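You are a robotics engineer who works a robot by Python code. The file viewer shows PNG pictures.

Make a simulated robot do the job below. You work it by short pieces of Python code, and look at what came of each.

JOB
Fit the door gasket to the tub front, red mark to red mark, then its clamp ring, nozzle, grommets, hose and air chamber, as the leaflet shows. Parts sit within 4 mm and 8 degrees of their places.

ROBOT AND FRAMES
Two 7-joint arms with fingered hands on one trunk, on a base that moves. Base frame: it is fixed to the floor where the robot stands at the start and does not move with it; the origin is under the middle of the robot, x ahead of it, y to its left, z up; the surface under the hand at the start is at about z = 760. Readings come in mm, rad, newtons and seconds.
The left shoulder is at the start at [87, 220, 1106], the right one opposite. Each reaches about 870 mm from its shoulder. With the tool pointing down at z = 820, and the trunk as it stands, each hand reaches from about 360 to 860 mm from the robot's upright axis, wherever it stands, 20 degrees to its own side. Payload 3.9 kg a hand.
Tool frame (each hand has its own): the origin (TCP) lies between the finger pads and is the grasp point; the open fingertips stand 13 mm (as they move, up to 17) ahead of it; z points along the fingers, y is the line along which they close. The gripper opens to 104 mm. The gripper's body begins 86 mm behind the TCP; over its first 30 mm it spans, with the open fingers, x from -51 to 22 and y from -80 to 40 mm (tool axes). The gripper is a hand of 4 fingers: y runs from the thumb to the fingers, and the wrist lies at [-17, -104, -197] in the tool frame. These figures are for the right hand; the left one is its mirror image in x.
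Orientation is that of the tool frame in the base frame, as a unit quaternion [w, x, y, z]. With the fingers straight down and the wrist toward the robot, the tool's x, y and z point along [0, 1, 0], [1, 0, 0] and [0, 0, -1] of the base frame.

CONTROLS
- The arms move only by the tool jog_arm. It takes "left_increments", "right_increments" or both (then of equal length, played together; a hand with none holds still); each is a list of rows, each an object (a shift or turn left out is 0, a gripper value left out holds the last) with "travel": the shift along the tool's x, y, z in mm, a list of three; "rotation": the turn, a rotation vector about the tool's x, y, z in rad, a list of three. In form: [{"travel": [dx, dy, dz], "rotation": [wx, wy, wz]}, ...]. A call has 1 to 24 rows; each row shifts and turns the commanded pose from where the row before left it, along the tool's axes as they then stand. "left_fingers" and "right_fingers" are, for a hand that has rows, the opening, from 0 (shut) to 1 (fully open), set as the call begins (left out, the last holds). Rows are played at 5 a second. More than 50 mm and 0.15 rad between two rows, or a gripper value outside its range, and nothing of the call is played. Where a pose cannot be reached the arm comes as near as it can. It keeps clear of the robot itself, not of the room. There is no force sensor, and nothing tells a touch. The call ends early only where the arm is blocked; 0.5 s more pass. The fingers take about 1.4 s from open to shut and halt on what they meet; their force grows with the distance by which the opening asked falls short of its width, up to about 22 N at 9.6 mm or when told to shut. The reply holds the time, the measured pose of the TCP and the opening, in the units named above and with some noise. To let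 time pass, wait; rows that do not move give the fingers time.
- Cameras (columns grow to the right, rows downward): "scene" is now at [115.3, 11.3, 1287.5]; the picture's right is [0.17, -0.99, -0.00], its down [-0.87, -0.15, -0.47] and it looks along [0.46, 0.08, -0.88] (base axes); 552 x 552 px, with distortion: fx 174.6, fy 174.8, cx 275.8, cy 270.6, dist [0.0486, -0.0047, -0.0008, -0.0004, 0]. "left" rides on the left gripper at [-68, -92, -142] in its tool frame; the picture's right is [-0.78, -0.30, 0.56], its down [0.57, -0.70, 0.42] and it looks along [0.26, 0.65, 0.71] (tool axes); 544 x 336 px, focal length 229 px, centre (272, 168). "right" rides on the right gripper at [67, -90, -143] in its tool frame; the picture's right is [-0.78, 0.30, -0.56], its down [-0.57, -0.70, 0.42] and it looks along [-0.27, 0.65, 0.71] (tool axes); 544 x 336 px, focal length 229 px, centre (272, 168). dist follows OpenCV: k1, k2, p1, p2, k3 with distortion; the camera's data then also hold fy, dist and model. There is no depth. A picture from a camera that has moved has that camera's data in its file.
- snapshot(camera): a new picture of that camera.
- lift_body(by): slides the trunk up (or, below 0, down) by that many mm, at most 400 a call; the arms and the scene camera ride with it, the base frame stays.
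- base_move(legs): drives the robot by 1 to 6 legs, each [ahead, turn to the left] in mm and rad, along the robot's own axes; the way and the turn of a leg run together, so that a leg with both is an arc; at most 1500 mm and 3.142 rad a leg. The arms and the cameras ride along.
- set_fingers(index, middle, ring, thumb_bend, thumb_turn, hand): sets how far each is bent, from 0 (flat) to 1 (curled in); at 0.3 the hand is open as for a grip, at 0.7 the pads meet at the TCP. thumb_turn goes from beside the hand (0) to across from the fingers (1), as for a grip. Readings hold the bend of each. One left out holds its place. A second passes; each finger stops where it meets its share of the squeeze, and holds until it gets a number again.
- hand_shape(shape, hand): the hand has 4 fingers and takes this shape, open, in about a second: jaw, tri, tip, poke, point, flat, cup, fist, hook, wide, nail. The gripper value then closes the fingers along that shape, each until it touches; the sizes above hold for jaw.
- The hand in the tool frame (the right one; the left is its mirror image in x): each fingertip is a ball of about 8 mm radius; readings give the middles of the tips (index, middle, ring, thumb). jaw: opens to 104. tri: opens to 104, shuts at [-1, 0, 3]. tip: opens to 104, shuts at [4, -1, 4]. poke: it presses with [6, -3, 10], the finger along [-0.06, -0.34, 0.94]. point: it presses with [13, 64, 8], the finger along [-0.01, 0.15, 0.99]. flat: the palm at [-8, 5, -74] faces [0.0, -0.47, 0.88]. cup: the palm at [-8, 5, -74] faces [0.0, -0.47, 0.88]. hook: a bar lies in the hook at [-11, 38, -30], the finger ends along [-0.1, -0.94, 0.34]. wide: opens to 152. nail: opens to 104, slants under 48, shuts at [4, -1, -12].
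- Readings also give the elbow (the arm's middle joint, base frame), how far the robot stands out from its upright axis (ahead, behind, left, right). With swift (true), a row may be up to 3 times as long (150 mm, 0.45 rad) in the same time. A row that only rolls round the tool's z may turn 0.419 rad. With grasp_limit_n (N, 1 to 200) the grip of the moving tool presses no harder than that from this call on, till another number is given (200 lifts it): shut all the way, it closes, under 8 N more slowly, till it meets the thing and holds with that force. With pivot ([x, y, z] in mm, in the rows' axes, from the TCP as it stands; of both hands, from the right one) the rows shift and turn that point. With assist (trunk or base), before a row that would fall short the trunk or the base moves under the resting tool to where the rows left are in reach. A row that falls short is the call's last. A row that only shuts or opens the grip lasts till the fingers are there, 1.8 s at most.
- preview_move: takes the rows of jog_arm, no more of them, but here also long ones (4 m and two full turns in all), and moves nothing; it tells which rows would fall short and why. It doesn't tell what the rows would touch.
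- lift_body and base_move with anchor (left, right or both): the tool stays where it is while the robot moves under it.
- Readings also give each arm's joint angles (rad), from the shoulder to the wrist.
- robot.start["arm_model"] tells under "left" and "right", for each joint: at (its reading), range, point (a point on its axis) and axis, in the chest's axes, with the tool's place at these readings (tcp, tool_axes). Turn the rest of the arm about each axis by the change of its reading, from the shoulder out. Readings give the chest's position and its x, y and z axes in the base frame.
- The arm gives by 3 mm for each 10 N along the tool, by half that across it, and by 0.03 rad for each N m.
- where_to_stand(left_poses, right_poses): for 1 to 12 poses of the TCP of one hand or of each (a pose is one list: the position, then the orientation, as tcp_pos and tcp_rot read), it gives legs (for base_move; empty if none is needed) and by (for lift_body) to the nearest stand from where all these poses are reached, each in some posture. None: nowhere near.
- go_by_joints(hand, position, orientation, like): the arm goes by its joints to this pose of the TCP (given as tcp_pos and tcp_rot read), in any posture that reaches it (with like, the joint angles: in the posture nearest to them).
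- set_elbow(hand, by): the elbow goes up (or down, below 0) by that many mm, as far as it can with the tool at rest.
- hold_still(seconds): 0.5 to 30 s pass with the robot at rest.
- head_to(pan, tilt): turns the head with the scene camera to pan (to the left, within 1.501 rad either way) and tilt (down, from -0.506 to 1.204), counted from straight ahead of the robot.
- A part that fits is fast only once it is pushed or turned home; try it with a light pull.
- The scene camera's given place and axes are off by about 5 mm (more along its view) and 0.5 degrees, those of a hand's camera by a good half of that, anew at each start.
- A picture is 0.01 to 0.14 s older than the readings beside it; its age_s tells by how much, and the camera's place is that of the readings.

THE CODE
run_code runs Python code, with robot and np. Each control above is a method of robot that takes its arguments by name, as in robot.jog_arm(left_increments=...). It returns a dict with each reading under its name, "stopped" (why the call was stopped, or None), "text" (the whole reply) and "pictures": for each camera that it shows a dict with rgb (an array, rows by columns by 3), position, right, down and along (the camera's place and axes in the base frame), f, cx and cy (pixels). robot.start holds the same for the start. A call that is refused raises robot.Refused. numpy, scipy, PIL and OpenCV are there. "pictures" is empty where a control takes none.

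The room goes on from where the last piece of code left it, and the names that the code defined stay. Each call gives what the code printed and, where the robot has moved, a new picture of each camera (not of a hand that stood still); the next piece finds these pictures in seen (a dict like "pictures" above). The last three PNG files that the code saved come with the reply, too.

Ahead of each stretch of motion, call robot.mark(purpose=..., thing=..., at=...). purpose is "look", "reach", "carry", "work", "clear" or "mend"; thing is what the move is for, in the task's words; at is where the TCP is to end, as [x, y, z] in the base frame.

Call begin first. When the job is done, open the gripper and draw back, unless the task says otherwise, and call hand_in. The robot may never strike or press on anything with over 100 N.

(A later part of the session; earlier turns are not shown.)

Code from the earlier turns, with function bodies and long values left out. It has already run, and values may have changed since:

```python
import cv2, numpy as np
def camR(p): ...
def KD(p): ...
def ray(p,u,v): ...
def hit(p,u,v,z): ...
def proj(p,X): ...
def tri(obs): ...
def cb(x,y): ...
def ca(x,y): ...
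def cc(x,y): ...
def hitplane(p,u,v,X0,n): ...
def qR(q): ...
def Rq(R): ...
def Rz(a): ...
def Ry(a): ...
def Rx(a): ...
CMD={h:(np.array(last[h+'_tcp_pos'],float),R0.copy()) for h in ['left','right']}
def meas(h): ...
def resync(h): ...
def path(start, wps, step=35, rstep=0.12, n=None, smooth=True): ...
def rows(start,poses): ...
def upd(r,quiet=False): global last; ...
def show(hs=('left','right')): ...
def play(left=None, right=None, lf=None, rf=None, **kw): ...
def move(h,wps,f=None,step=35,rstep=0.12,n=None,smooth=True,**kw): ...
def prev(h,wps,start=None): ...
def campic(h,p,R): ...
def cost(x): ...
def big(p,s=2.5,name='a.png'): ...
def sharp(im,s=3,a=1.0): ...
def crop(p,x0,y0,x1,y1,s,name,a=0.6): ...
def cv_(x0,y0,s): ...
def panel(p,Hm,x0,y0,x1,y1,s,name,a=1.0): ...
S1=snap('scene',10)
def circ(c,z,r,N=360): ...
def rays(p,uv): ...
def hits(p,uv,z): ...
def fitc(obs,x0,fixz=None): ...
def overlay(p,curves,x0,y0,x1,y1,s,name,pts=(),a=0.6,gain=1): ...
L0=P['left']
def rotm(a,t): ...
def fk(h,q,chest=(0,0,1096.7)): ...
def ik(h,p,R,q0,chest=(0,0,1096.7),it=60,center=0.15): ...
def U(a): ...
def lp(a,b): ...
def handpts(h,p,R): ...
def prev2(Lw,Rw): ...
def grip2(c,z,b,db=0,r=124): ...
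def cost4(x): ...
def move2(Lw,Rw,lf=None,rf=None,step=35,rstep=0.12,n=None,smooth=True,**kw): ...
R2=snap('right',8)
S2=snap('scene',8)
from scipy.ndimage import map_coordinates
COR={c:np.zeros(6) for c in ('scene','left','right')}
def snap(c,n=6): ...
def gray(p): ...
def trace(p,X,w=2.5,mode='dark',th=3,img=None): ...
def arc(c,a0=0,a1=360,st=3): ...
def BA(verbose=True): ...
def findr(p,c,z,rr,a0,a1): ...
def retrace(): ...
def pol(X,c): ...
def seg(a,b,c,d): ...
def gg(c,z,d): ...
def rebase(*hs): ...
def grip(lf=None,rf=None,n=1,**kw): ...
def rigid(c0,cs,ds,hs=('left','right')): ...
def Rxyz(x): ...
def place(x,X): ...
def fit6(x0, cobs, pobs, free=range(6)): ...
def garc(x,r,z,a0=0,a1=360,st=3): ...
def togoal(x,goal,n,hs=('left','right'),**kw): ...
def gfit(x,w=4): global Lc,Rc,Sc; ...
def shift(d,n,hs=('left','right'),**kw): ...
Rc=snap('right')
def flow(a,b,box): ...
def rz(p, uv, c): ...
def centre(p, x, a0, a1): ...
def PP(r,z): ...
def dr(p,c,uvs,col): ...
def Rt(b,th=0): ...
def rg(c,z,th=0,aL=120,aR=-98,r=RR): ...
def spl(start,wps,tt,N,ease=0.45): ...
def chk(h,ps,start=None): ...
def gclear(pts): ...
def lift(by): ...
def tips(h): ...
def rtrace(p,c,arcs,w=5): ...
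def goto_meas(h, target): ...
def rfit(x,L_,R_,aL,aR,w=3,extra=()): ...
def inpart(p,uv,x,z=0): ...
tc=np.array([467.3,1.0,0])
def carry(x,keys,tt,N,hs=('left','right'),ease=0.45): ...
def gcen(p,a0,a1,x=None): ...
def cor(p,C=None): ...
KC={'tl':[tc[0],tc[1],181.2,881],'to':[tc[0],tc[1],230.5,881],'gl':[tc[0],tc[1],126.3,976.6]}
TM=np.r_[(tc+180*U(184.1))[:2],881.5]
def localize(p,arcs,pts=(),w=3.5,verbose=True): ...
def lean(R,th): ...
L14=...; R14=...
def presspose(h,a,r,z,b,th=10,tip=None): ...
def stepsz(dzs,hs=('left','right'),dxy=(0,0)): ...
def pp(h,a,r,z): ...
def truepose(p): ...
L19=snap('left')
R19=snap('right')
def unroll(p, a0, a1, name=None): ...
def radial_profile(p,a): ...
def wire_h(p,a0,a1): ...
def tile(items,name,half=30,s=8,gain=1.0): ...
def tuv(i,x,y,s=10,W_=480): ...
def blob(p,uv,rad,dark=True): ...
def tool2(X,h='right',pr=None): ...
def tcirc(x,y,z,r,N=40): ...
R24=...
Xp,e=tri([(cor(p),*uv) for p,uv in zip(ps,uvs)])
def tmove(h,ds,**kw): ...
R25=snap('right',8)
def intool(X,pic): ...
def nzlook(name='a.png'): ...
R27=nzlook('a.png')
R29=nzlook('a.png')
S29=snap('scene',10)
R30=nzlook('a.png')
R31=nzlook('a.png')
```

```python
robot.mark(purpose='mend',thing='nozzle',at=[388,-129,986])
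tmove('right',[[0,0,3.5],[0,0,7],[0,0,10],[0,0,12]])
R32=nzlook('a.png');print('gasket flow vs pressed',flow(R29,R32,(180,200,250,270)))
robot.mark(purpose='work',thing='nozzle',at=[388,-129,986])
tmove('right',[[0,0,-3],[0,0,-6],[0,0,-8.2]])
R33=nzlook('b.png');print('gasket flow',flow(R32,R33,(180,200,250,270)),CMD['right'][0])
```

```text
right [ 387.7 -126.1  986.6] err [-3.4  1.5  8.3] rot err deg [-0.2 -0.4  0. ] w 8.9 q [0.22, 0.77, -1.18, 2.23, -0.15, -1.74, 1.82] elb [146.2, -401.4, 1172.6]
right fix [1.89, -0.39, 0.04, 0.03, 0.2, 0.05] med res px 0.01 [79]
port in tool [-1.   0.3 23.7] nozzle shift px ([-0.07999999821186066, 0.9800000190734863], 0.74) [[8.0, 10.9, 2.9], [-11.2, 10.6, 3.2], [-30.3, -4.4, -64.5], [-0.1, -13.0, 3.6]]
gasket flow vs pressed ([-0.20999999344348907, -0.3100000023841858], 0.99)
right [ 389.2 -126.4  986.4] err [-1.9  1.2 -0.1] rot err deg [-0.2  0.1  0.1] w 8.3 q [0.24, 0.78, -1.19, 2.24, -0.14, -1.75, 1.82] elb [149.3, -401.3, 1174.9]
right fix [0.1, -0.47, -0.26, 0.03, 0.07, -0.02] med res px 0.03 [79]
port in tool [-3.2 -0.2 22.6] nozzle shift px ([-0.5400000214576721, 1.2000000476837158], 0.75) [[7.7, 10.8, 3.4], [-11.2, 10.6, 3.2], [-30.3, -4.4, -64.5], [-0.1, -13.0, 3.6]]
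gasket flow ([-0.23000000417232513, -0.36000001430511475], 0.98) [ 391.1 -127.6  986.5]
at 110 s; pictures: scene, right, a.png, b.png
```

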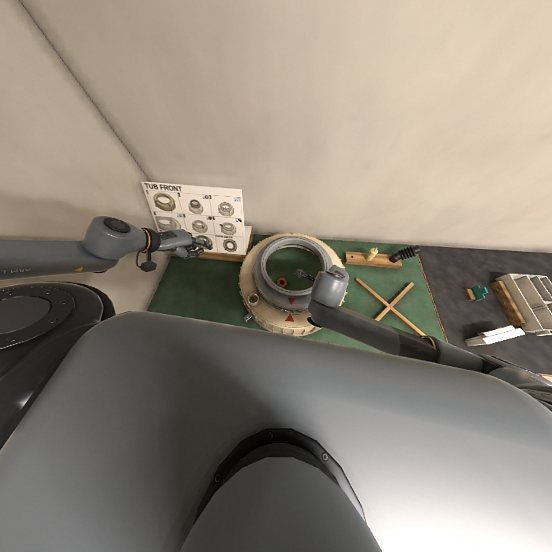

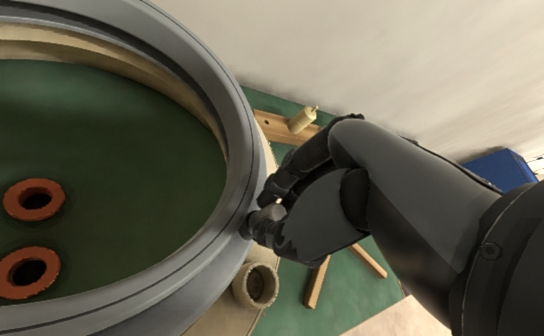

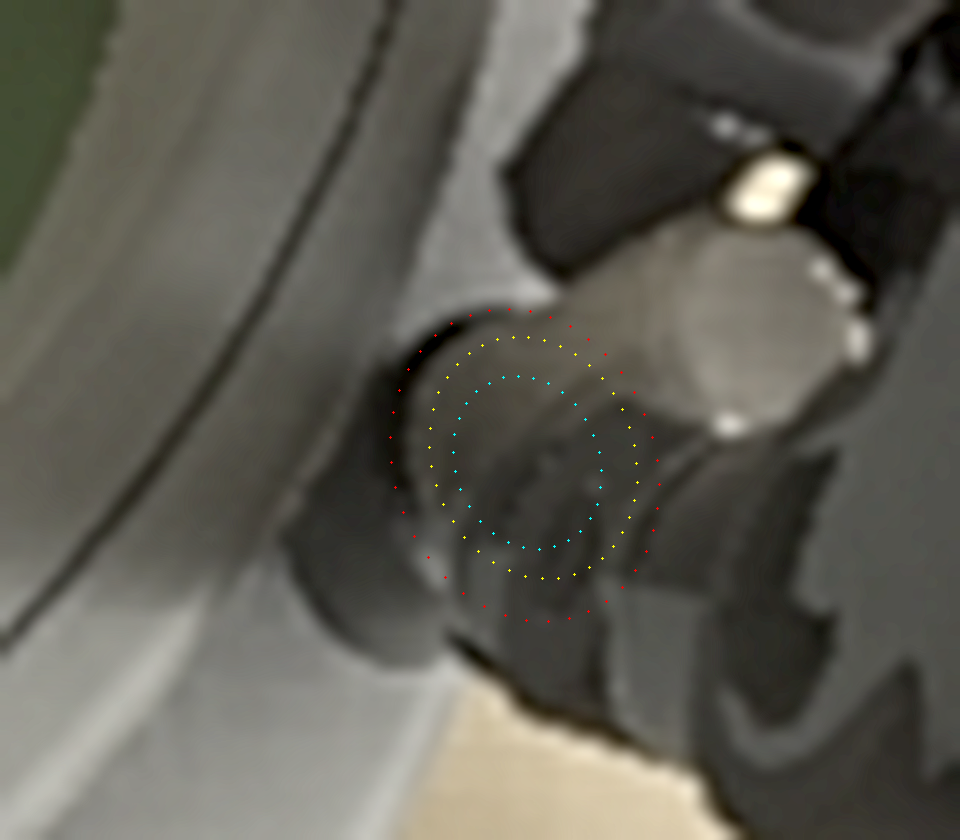

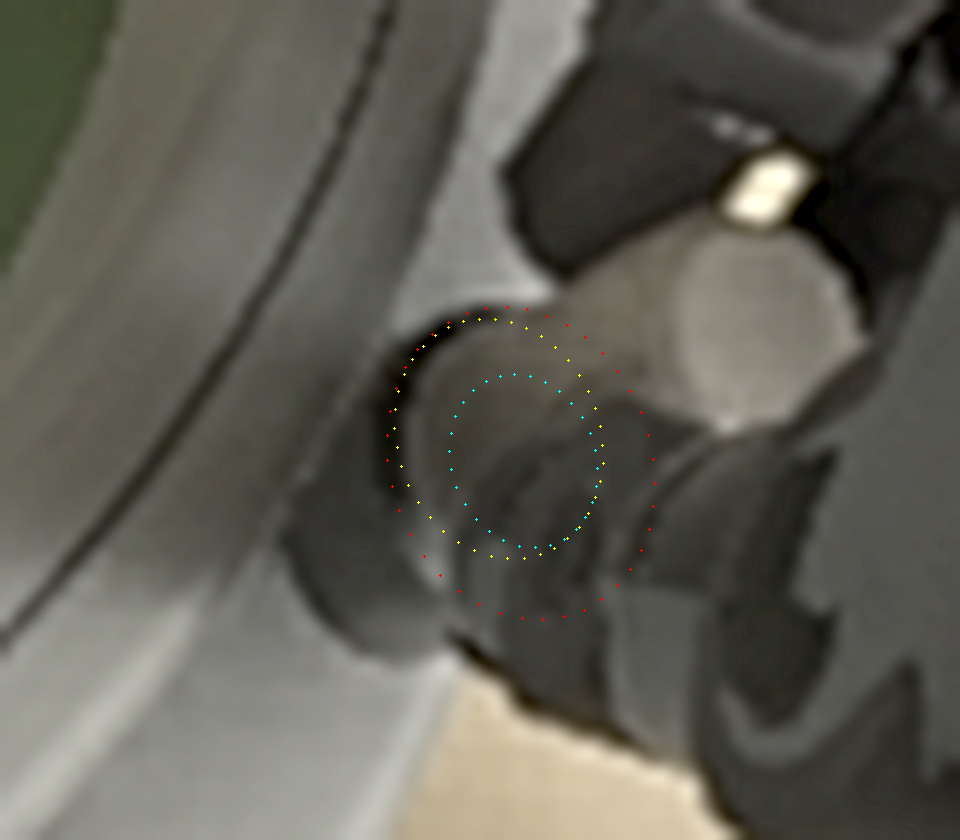

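```python
robot.mark(purpose='clear',thing='nozzle',at=[389,-127,1035])
tmove('right',[[0,0,1.5],[0,0,1.5],[0,0,0],[0,0,-8],[0,0,-22],[0,0,-38],[0,0,-50]],rf=0.5)
R34=snap('right',8);localize(R34,[('gl',-170,40)],w=4);S34=snap('scene',8)
def nozmodel(c,a,z0):
    sp=np.array([c+k*U(a)+[0,0,z0+22.3] for k in np.arange(8,30.1,1)])
    return [circ(c,z0+28,9,40),circ(c,z0,9,40),sp]
overlay(cor(R34),nozmodel(np.r_[Xp[:2],0],239,Xp[2]),210,190,300,270,11,'a.png',gain=1.3)
crop(R34,0,150,100,336,6,'b.png')
```

```text
right [ 388.  -126.2 1037.5] err [-3.1  1.4  1. ] rot err deg [-0.1  0.1  0.1] w 51.9 q [0.26, 0.77, -1.12, 2.36, -0.09, -1.88, 1.76] elb [152.6, -398.6, 1173.2]
right fix [1.52, -0.85, -0.42, -0.0, -0.04, 0.11] med res px 0.04 [102]
at 111 s; pictures: scene, right, a.png, b.png
```

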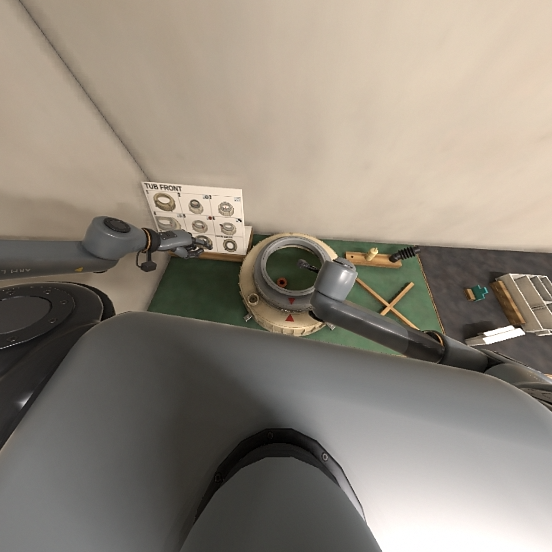

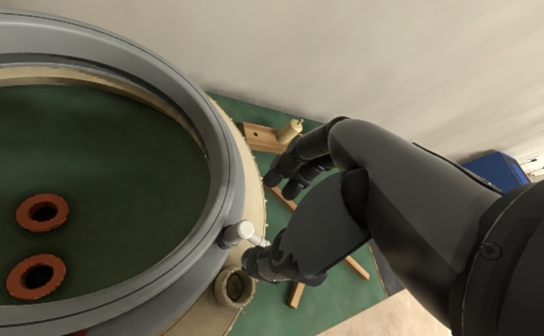

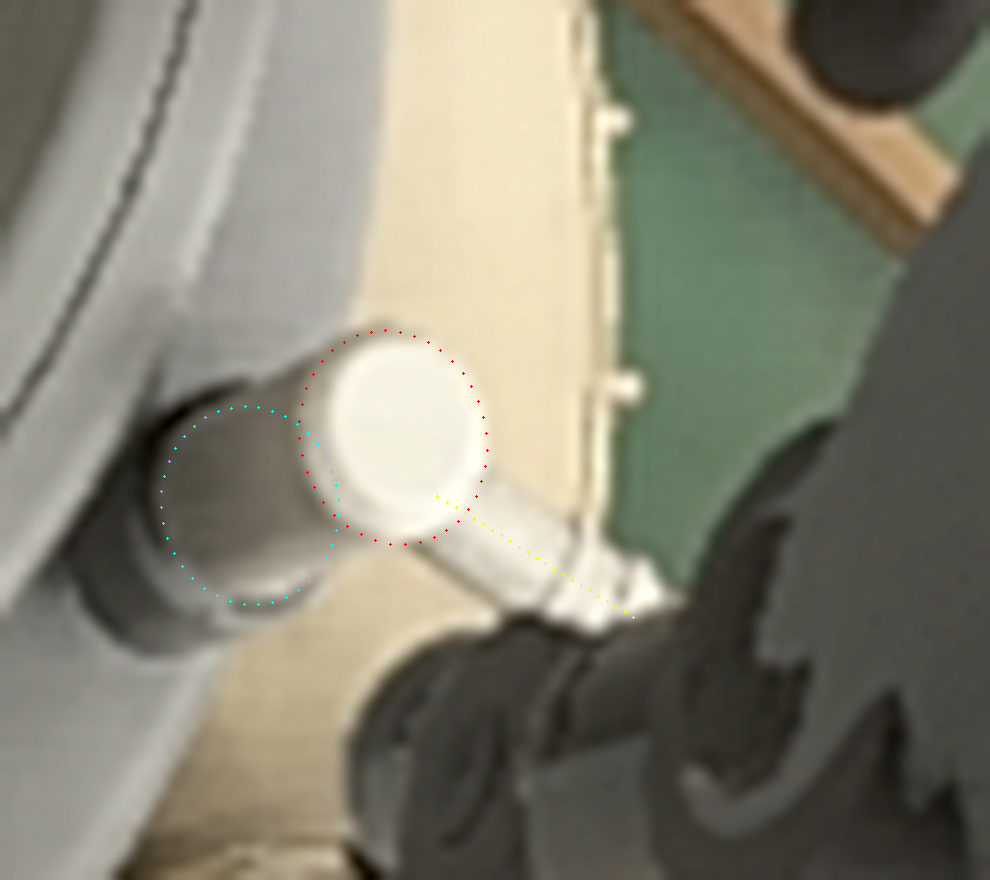

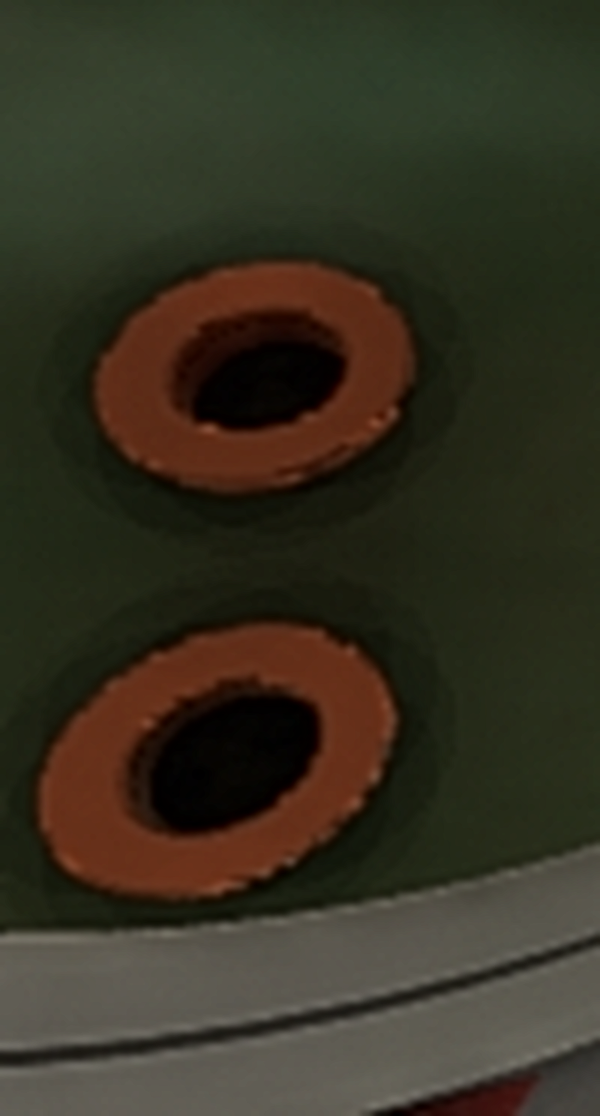

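```python
import inspect
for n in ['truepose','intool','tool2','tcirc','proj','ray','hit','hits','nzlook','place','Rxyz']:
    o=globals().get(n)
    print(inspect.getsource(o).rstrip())
print(KC, TM if not hasattr(TM,'shape') else TM.shape, COR)
Sn=snap('scene',3) if True else None
Rn_=snap('right',3)
crop(Sn,120,90,460,430,3,'a.png')
crop(Rn_,0,0,544,336,2,'b.png')
```

```text
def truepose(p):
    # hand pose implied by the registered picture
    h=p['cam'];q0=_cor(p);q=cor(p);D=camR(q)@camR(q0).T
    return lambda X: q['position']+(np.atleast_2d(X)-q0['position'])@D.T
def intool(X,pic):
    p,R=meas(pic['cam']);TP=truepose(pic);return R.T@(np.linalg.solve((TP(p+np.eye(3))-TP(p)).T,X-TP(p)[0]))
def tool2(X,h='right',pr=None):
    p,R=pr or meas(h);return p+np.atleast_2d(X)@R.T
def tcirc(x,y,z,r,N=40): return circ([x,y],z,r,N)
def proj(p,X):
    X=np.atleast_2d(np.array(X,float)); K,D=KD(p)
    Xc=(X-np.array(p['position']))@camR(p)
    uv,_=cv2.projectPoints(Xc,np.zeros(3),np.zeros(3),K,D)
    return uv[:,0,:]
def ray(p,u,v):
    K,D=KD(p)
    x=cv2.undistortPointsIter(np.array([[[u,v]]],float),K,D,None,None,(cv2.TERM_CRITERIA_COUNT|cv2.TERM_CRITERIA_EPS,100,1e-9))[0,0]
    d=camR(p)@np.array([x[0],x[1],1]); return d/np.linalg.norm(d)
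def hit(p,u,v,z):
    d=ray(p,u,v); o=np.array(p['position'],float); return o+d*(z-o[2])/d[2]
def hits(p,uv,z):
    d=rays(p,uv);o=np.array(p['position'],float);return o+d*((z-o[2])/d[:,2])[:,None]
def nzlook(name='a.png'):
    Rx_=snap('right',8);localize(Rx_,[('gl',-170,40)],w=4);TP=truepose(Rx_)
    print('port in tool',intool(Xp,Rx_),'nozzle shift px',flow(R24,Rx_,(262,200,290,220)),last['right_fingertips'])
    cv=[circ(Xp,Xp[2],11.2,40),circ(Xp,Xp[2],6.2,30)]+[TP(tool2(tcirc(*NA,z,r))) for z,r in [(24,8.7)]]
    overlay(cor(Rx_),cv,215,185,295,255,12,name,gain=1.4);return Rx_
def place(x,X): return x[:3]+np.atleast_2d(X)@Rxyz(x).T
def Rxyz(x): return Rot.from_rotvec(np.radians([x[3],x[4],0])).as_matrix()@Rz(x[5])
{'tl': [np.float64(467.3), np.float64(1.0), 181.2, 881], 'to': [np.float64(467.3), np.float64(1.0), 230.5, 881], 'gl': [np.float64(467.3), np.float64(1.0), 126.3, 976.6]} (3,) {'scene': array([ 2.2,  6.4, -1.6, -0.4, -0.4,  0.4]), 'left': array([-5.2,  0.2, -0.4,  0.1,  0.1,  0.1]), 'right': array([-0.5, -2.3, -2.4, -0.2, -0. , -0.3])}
at 111 s; pictures: a.png, b.png
```

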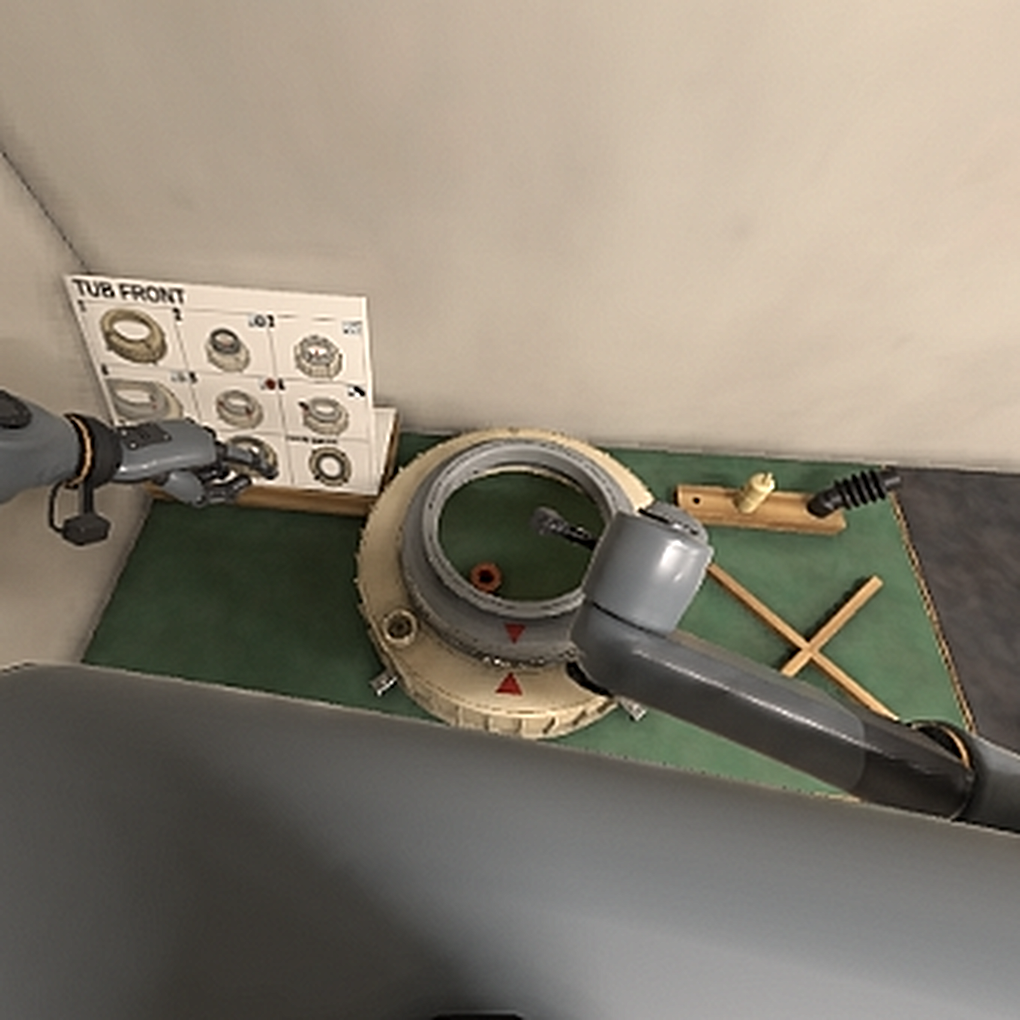

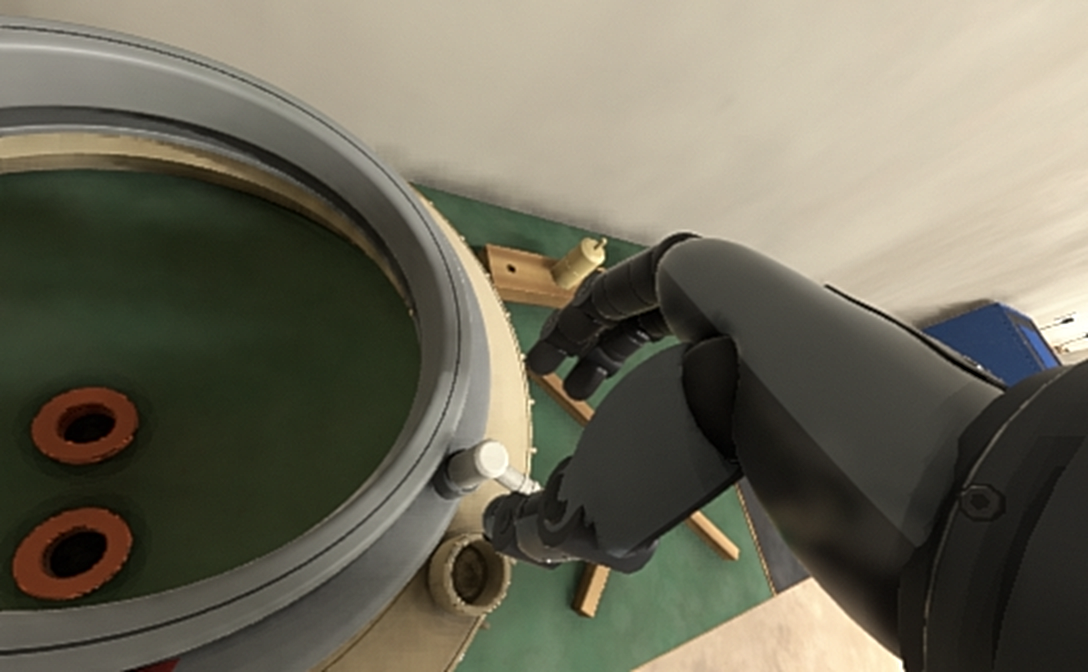

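```python
GF=np.array([460.5,45,785.]);GN=np.array([392,42,785.])
pics={k:v for k,v in globals().items() if isinstance(v,dict) and 'rgb' in v}
ok=[]
for k,p in pics.items():
    if 'cam' not in p: continue
    q=cor(p);o=[]
    for X in (GF,GN):
        Xc=(X-q['position'])@camR(q)
        if Xc[2]<0.3*np.linalg.norm(Xc): o.append(None);continue
        u,v=proj(q,X)[0];H_,W__=p['rgb'].shape[:2]
        if not(8<u<W__-8 and 8<v<H_-8): o.append(None);continue
        w=p['rgb'][max(0,int(v)-30):int(v)+30,max(0,int(u)-30):int(u)+30].astype(float)
        red=((w[...,0]>1.6*w[...,1])&(w[...,0]>70)).sum()
        o.append((int(u),int(v),int(red)))
    if any(a and a[2]>30 for a in o): print(k,p['cam'],np.round(q['position']),o,'fix' in p)
```

```text
L left [ 481.   84. 1203.] [(496, 309, 1430), None] False
S1 scene [ 109.    8. 1285.] [(283, 247, 131), (281, 264, 190)] False
L0 left [ 481.   84. 1203.] [(496, 309, 1430), None] False
R2 right [ 338.  -52. 1207.] [(172, 212, 505), (127, 223, 670)] False
S2 scene [ 110.    8. 1386.] [(282, 262, 127), (281, 277, 182)] False
S3 scene [ 109.    8. 1384.] [(282, 261, 107), (281, 277, 162)] False
S5 scene [ 110.    9. 1563.] [(282, 280, 91), (280, 293, 125)] False
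Sc scene [ 108.    8. 1566.] [(282, 280, 25), (280, 293, 39)] False
S7 scene [ 110.    7. 1566.] [(281, 280, 18), (280, 293, 50)] False
S8 scene [ 109.    8. 1348.] [(283, 257, 48), (281, 273, 109)] False
R11 right [ 376. -241. 1151.] [(252, 155, 101), (221, 142, 18)] False
S11 scene [ 109.    8. 1565.] [(282, 280, 35), (280, 293, 69)] False
S12 scene [ 109.    8. 1565.] [(281, 280, 55), (280, 293, 88)] False
S13 scene [ 103.    8. 1565.] [(282, 280, 51), (280, 293, 84)] False
S14 scene [ 108.    8. 1565.] [(281, 280, 50), (280, 293, 82)] False
S20 scene [ 109.    8. 1420.] [(282, 266, 65), (280, 281, 116)] False
R24 right [ 346.  -26. 1184.] [(39, 209, 980), (26, 267, 1221)] True
S24 scene [ 109.    8. 1581.] [(281, 282, 48), (280, 295, 81)] False
R25 right [ 349.  -20. 1152.] [(39, 204, 1181), (26, 266, 1318)] True
R26 right [ 346.  -21. 1139.] [(37, 199, 1228), (22, 263, 1253)] True
R27 right [ 346.  -21. 1131.] [(35, 199, 1311), (19, 264, 1160)] True
R28 right [ 347.  -21. 1137.] [(37, 199, 1241), (22, 263, 1214)] True
R29 right [ 346.  -21. 1130.] [(34, 199, 1323), (18, 265, 1098)] True
S29 scene [ 107.    8. 1582.] [(281, 281, 47), (280, 294, 81)] False
R30 right [ 348.  -21. 1133.] [(36, 197, 1277), (21, 262, 1217)] True
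R31 right [ 347.  -22. 1138.] [(36, 200, 1248), (21, 264, 1202)] True
R32 right [ 346.  -21. 1130.] [(34, 199, 1302), (18, 265, 1122)] True
R33 right [ 347.  -21. 1132.] [(35, 197, 1289), (20, 263, 1202)] True
R34 right [ 347.  -21. 1184.] [(44, 211, 999), (31, 268, 1234)] True
S34 scene [ 109.    8. 1581.] [(281, 281, 48), (280, 295, 81)] False
Sn scene [ 109.    8. 1581.] [(281, 281, 47), (280, 295, 80)] False
Rn_ right [ 347.  -20. 1182.] [(44, 210, 997), (32, 267, 1224)] False
at 111 s; pictures: none, as the robot has not moved
```

```python
tile([(L0,GF),(R2,GF),(R2,GN),(R34,GF),(R34,GN),(S1,(GF+GN)/2)],'a.png',half=40,s=6,gain=1.4)
```

```text
tile origin 457 256
tile origin 133 172
tile origin 88 183
tile origin 4 171
tile origin 0 228
tile origin 243 216
at 111 s; pictures: a.png
```

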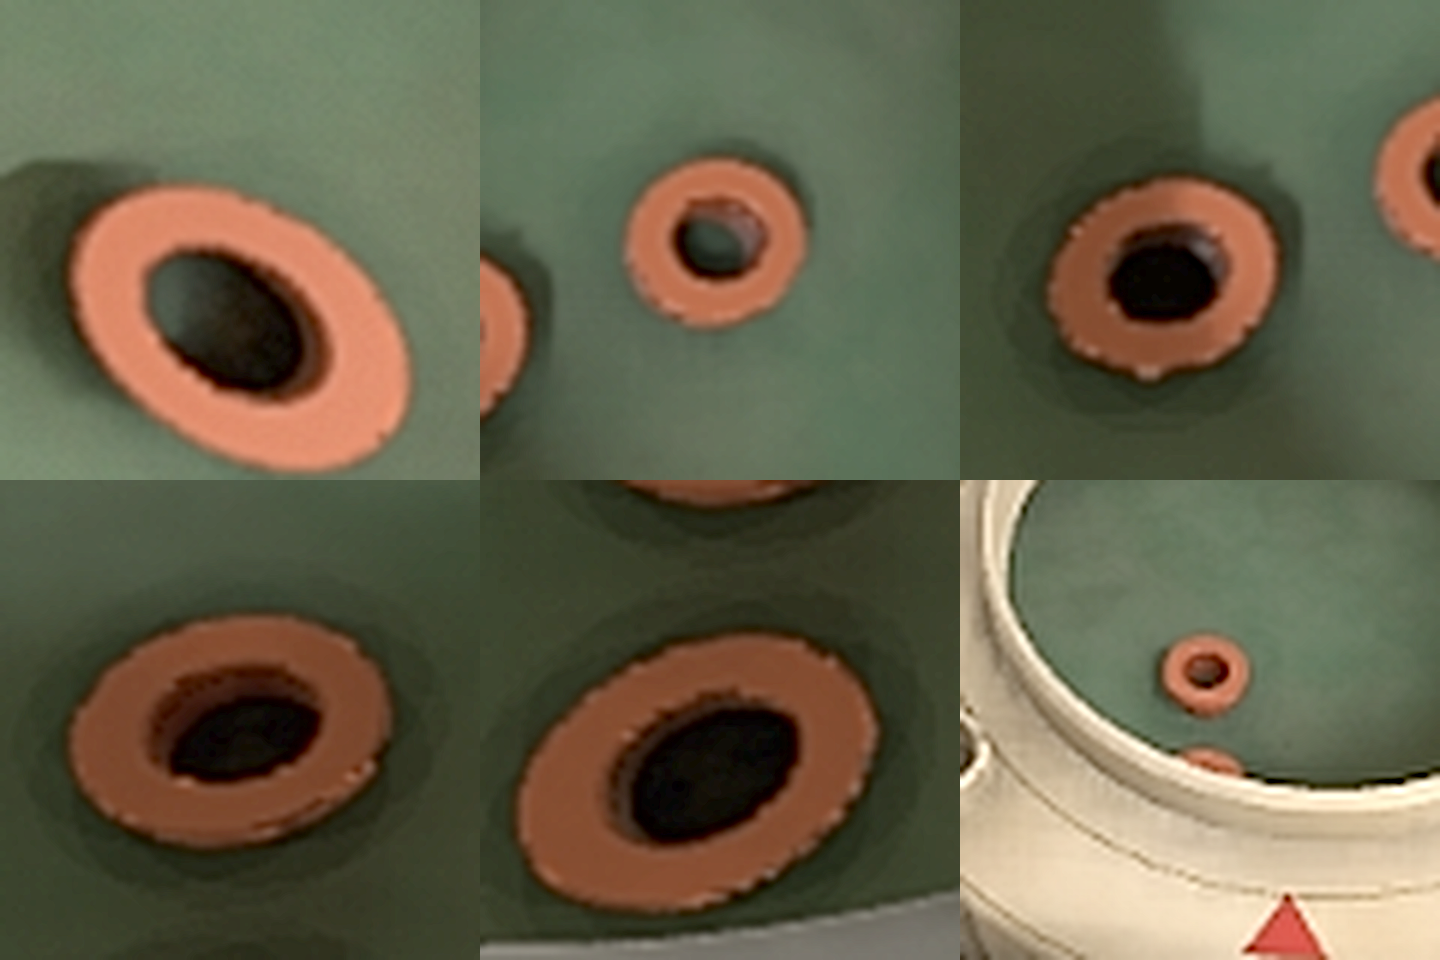

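```python
def redn(p):
    im=p['rgb'].astype(float);return im[...,0]
def gcont(p,X,rad=32):
    q=cor(p);g=p['rgb'].astype(float);f=g[...,0]-g[...,1]*1.0
    c=proj(q,X)[0];out=[]
    for a in range(0,360,8):
        rs=np.arange(14,34,0.1);uv=proj(q,X+rs[:,None]*U(a))
        if uv[:,0].min()<1 or uv[:,1].min()<1 or uv[:,0].max()>g.shape[1]-2 or uv[:,1].max()>g.shape[0]-2: continue
        v=map_coordinates(g[...,0],[uv[:,1],uv[:,0]],order=1);w=map_coordinates(f,[uv[:,1],uv[:,0]],order=1)
        hi=np.median(w[20:60]);
        if hi<15: continue
        k=np.where((w<(hi+w[-30:].mean())/2)&(rs>17))[0]
        if len(k): out.append(uv[k[0]])
    return np.array(out)
for nm,X,ps in (('far',GF,[L0,R2,R34,R33,R29,R24,S1,S2]),('near',GN,[R2,R34,R33,R29,R24,R25])):
    obs=[(cor(p),gcont(p,X)) for p in ps];obs=[o for o in obs if len(o[1])>5]
    print(nm,fitc(obs,[X[0],X[1],24,785]))
    for z in (775,780,785):
        print(z,[np.round(fitc([o],[X[0],X[1],24,z],z)[0][:3],1).tolist() for o in obs])
```

```text
far (array([460.5,  45.9,  25. , 783.9]), 0.61)
775 [[460.7, 45.1, 24.9], [463.2, 48.6, 25.4], [463.0, 47.3, 25.3], [463.3, 47.5, 25.4], [463.2, 47.3, 25.5], [462.9, 47.6, 25.2], [466.5, 46.3, 25.9], [466.0, 46.4, 25.8]]
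780 [[460.9, 45.5, 24.6], [461.7, 47.4, 25.1], [461.5, 46.4, 25.0], [461.7, 46.6, 25.1], [461.5, 46.3, 25.2], [461.5, 46.7, 24.9], [463.0, 45.9, 25.6], [463.1, 46.0, 25.6]]
785 [[461.2, 46.0, 24.3], [460.3, 46.2, 24.8], [460.1, 45.6, 24.7], [460.1, 45.6, 24.7], [459.9, 45.3, 24.8], [460.0, 45.8, 24.6], [459.5, 45.5, 25.4], [460.2, 45.7, 25.4]]
near (array([378.6,  25.9,  19.8, 846.8]), 2.44)
775 [[387.4, 39.6, 24.7], [384.9, 37.5, 25.3], [386.8, 42.2, 25.8], [386.8, 42.3, 25.7], [386.4, 35.4, 23.1], [384.7, 37.9, 25.4]]
780 [[386.9, 38.6, 24.4], [384.4, 36.8, 25.0], [386.2, 41.3, 25.4], [386.3, 41.4, 25.4], [385.9, 34.7, 22.9], [384.2, 37.1, 25.1]]
785 [[386.3, 37.5, 24.1], [384.0, 36.1, 24.7], [385.7, 40.4, 25.1], [385.7, 40.5, 25.0], [385.4, 33.9, 22.6], [383.7, 36.3, 24.8]]
at 111 s; pictures: none, as the robot has not moved
```

```python
GF=np.array([460.5,45.9,784.]);GN=np.array([385,37,784.])
for it in range(2):
    obs=[(cor(p),gcont(p,GN)) for p in [R2,R34,R33,R29,R24,R25]];obs=[o for o in obs if len(o[1])>5]
    x,e=fitc(obs,[GN[0],GN[1],24,784],784);print(x,e,[np.round(fitc([o],[GN[0],GN[1],24,784],784)[0][:3],1).tolist() for o in obs])
    GN=np.array([x[0],x[1],784.])
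SL=np.array([317.3,143.3,907]);SR=np.array([337,-161,907.])
for k,p in pics.items():
    if 'cam' not in p: continue
    q=cor(p);o=[]
    for X in (SL,SR):
        Xc=(X-q['position'])@camR(q)
        if Xc[2]<0.3*np.linalg.norm(Xc): o.append(None);continue
        u,v=proj(q,X)[0];H_,W__=p['rgb'].shape[:2]
        if not(8<u<W__-8 and 8<v<H_-8): o.append(None);continue
        o.append((int(u),int(v),round(float(q['f']/Xc[2]),2)))
    if any(o): print(k,o,end='; ')
overlay(cor(R34),[circ(GF,784,24.8,60),circ(GN,784,24.8,60),circ(GF,784,12.5,40),circ(GN,784,12.5,40)],0,180,100,310,8,'a.png',gain=1.4)
```

```text
[383.8  36.1  24.6 784. ] 0.39 [[383.8, 36.6, 24.8], [383.9, 35.8, 24.5], [384.0, 35.7, 24.4], [383.8, 35.7, 24.4], [383.7, 35.5, 24.6], [383.5, 36.0, 24.6]]
[383.8  36.1  24.6 784. ] 0.39 [[383.8, 36.6, 24.8], [384.0, 35.8, 24.4], [384.0, 35.7, 24.4], [383.8, 35.7, 24.4], [383.7, 35.5, 24.6], [383.5, 36.0, 24.5]]
S1 [(238, 260, 0.4), (362, 270, 0.41)]; R2 [(45, 123, 0.91), None]; S2 [(244, 277, 0.33), (347, 286, 0.34)]; S3 [(244, 277, 0.33), (347, 286, 0.34)]; S5 [(252, 296, 0.25), (331, 304, 0.26)]; R6 [(107, 275, 1.15), (340, 263, 0.63)]; S6 [(252, 297, 0.25), (331, 304, 0.26)]; Rc [(122, 274, 1.37), (377, 259, 0.71)]; Sc [(252, 296, 0.25), (330, 304, 0.26)]; Ra [(122, 275, 1.37), (378, 259, 0.71)]; Rp [(122, 275, 1.38), (378, 259, 0.71)]; R7 [None, (257, 39, 0.43)]; S7 [(252, 297, 0.25), (330, 304, 0.26)]; S8 [(242, 271, 0.35), (352, 281, 0.36)]; R10 [None, (264, 26, 0.45)]; L11 [(383, 232, 1.06), (350, 39, 0.63)]; R11 [(219, 41, 0.58), (137, 201, 1.03)]; S11 [(252, 296, 0.25), (331, 304, 0.26)]; L12 [(380, 230, 1.13), (348, 31, 0.65)]; R12 [(224, 32, 0.6), (140, 193, 1.1)]; S12 [(252, 296, 0.25), (331, 304, 0.26)]; L13 [(384, 223, 1.19), (350, 22, 0.67)];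 R13 [(221, 25, 0.62), (134, 187, 1.17)]; S13 [(252, 296, 0.25), (330, 303, 0.26)]; Lq [(396, 242, 1.31), (371, 63, 0.62)]; Rq_ [(197, 66, 0.56), (119, 203, 1.25)]; L14 [(394, 239, 1.31), (372, 62, 0.62)]; R14 [(197, 66, 0.57), (119, 204, 1.26)]; S14 [(252, 296, 0.25), (331, 304, 0.26)]; R15 [None, (27, 87, 1.38)]; R16 [None, (31, 41, 1.58)]; L17 [(427, 11, 1.42), None]; R17 [None, (136, 45, 1.46)]; Lx [(427, 11, 1.42), None]; Rx_ [None, (136, 45, 1.46)]; L18 [(428, 14, 1.41), None]; R18 [None, (139, 41, 1.47)]; L19 [(432, 31, 1.32), None]; R19 [None, (132, 60, 1.36)]; S20 [(246, 281, 0.31), (343, 291, 0.32)]; R24 [None, (235, 287, 0.85)]; S24 [(253, 298, 0.25), (329, 305, 0.25)]; R25 [None, (252, 287, 0.92)]; R26 [None, (257, 286, 0.95)]; R27 [None, (261, 286, 0.98)]; R28 [None, (258, 285, 0.96)]; R29 [None, (261, 286, 0.98)]; S29 [(253, 298, 0.25), (329, 305, 0.25)]; R30 [None, (260, 285, 0.97)]; R31 [None, (258, 286, 0.96)]; R32 [None, (261, 286, 0.98)]; R33 [None, (261, 285, 0.97)]; R34 [None, (238, 287, 0.84)]; S34 [(253, 298, 0.25), (329, 305, 0.25)]; Sn [(253, 298, 0.25), (329, 305, 0.25)]; Rn_ [None, (239, 287, 0.84)];
at 111 s; pictures: a.png
```

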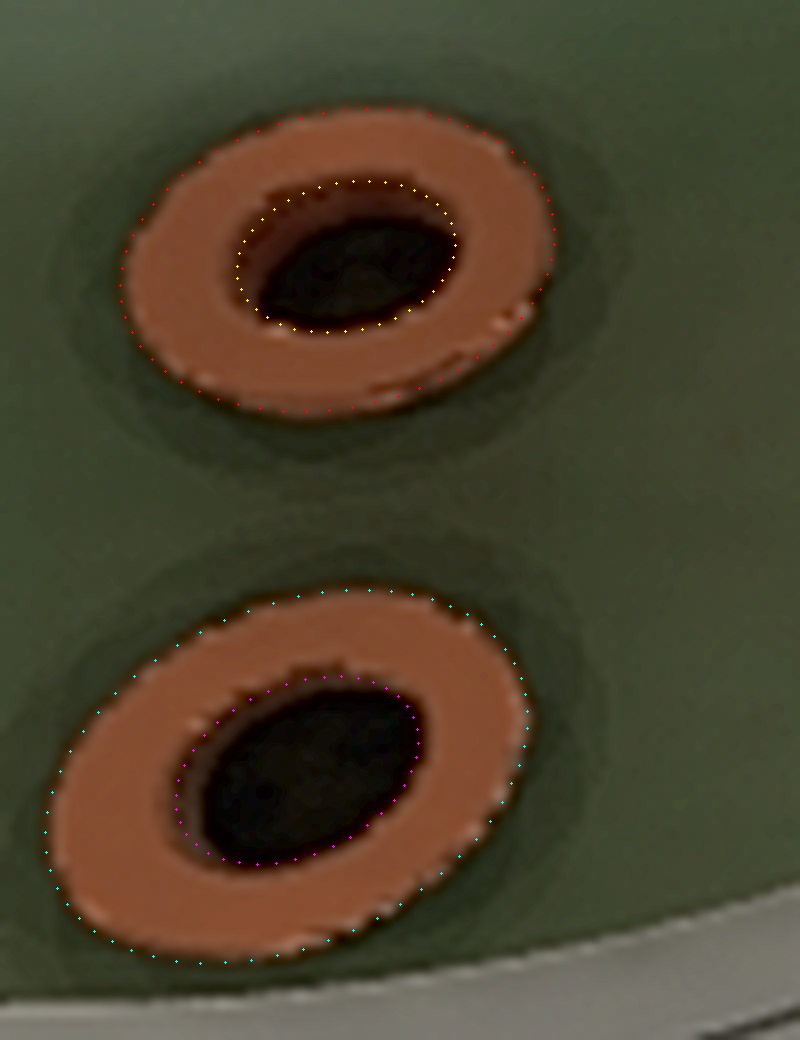

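```python
tile([(Rc,SL),(L14,SL),(L19,SL),(R14,SR),(R19,SR),(R33,SR)],'a.png',half=48,s=5,gain=1.2)
```

```text
tile origin 75 226
tile origin 346 192
tile origin 385 0
tile origin 72 157
tile origin 84 13
tile origin 213 238
at 111 s; pictures: a.png
```

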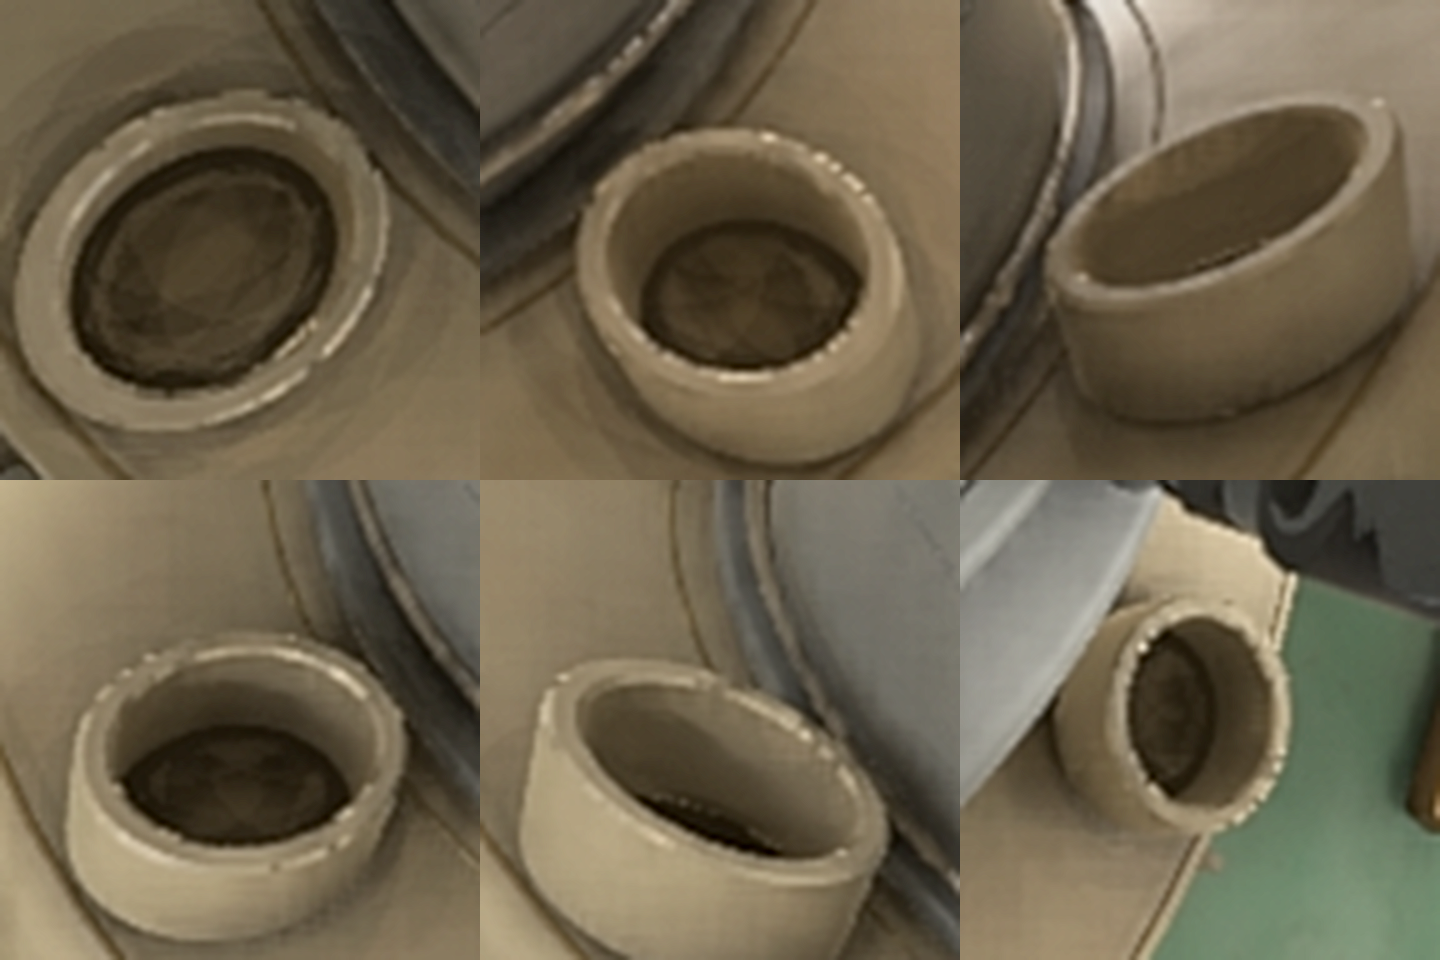

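```python
def T_(o,ox,oy,pts,s=5): return np.array([[o[0]+(x-ox+.5)/s-.5,o[1]+(y-oy+.5)/s-.5] for x,y in pts])
# inner rim top
iL=[(Rc,T_((75,226),0,0,[(245,122),(350,200),(335,290),(260,365),(170,393),(75,355),(57,295),(90,205),(165,140)])),
    (L14,T_((346,192),480,0,[(735,152),(830,185),(872,265),(845,335),(755,371),(660,337),(608,255),(645,178)])),
    (L19,T_((385,0),960,0,[(1305,103),(1368,130),(1335,200),(1230,260),(1125,287),(1076,255),(1120,190),(1210,130)]))]
iR=[(R14,T_((72,157),0,480,[(260,655),(350,685),(377,740),(345,800),(230,845),(130,810),(107,760),(150,690)])),
    (R19,T_((84,13),480,480,[(640,682),(740,705),(830,770),(858,825),(800,857),(700,840),(610,785),(573,715)])),
    (R33,T_((213,238),960,480,[(1195,615),(1250,645),(1273,710),(1255,775),(1205,808),(1150,780),(1128,705),(1150,640)]))]
print('fix' in Rc,'fix' in L14,'fix' in L19,'fix' in R14,'fix' in R19,'fix' in R33)
for nm,ob,X in (('L',iL,SL),('R',iR,SR)):
    o=[(cor(p),uv) for p,uv in ob];x,e=fitc(o,[X[0],X[1],20,907]);print(nm,x,e,pol(np.r_[x[:2],x[3]],tc))
    for z in (903,905,907): print(z,[np.round(fitc([a],[X[0],X[1],20,z],z)[0][:3],1).tolist() for a in o])
```

```text
False True False True False True
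L [317.  144.9  18.2 901.6] 1.18 (208.1, 136.2, 901.6)
903 [[316.7, 146.3, 17.9], [316.7, 143.3, 18.0], [317.8, 147.7, 18.0]]
905 [[316.5, 146.3, 17.7], [316.3, 144.2, 17.8], [318.7, 150.7, 17.7]]
907 [[316.3, 146.4, 17.6], [316.0, 145.2, 17.6], [319.7, 153.8, 17.4]]
R [ 339.4 -163.5   17.9  902. ] 1.08 (208.4, -127.9, 902.0)
903 [[339.3, -162.0, 17.8], [339.9, -166.0, 17.6], [339.2, -163.7, 17.9]]
905 [[339.6, -163.3, 17.6], [340.4, -168.7, 17.3], [339.3, -162.4, 17.8]]
907 [[339.9, -164.5, 17.4], [341.0, -171.4, 17.0], [339.3, -161.2, 17.6]]
at 111 s; pictures: none, as the robot has not moved
```

```python
import copy
def cp_(p): return {k:v for k,v in p.items()}
Rc2=cp_(Rc);L19b=cp_(L19);R19b=cp_(R19);L14b=cp_(L14);R14b=cp_(R14)
localize(Rc2,[('tl',120,260),('to',120,260)],w=4)
localize(L19b,[('tl',90,150),('to',90,150)],w=5)
localize(R19b,[('tl',205,270),('to',205,270)],w=5)
localize(L14b,[('tl',80,200),('to',80,200)],w=4)
localize(R14b,[('tl',170,290),('to',170,290)],w=4)
for nm,ob,X,ps in (('L',iL,SL,[Rc2,L14b,L19b]),('R',iR,SR,[R14b,R19b,R33])):
    o=[(cor(p),uv) for p,(_,uv) in zip(ps,ob)];x,e=fitc(o,[X[0],X[1],20,907]);print(nm,x,e,pol(np.r_[x[:2],x[3]],tc))
    for z in (901,903): print(z,[np.round(fitc([a],[X[0],X[1],20,z],z)[0][:3],1).tolist() for a in o])
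    if nm=='L': SL=np.r_[x[:2],x[3]]
    else: SR=np.r_[x[:2],x[3]]
def sock(X): return [circ(X,X[2],18,50),circ(X,X[2],23,50),circ(X,881,23,50),circ(X,881,18,50)]
overlay(cor(L14b),sock(SL),346,192,442,288,7,'a.png');overlay(cor(R14b),sock(SR),72,157,168,253,7,'b.png');overlay(cor(L19b),sock(SL),385,0,481,96,7,'c.png')
```

```text
right fix [0.22, 0.02, 2.34, 0.02, 0.11, -0.0] med res px 0.06 [43, 18]
left fix [0.09, -1.92, 2.94, 0.17, -0.1, 0.12] med res px 0.16 [18, 28]
right fix [0.07, -2.72, 2.11, 0.05, -0.08, -0.06] med res px 0.08 [17, 31]
left fix [-1.34, -0.52, 2.89, -0.15, 0.1, -0.33] med res px 0.15 [51, 45]
right fix [0.31, -0.79, 3.23, 0.02, -0.22, 0.23] med res px 0.06 [53, 46]
L [317.8 144.   18.  902.4] 0.62 (206.8, 136.3, 902.4)
901 [[318.0, 144.6, 17.9], [317.5, 142.4, 18.1], [317.5, 141.9, 18.2]]
903 [[317.8, 144.6, 17.8], [317.2, 143.4, 17.9], [318.5, 144.9, 17.9]]
R [ 339.5 -163.    17.7  903.7] 0.54 (207.9, -127.9, 903.7)
901 [[339.1, -160.7, 17.9], [338.8, -159.7, 17.9], [339.1, -164.9, 18.1]]
903 [[339.4, -161.9, 17.7], [339.4, -162.4, 17.6], [339.2, -163.7, 17.9]]
at 111 s; pictures: a.png, b.png, c.png
```

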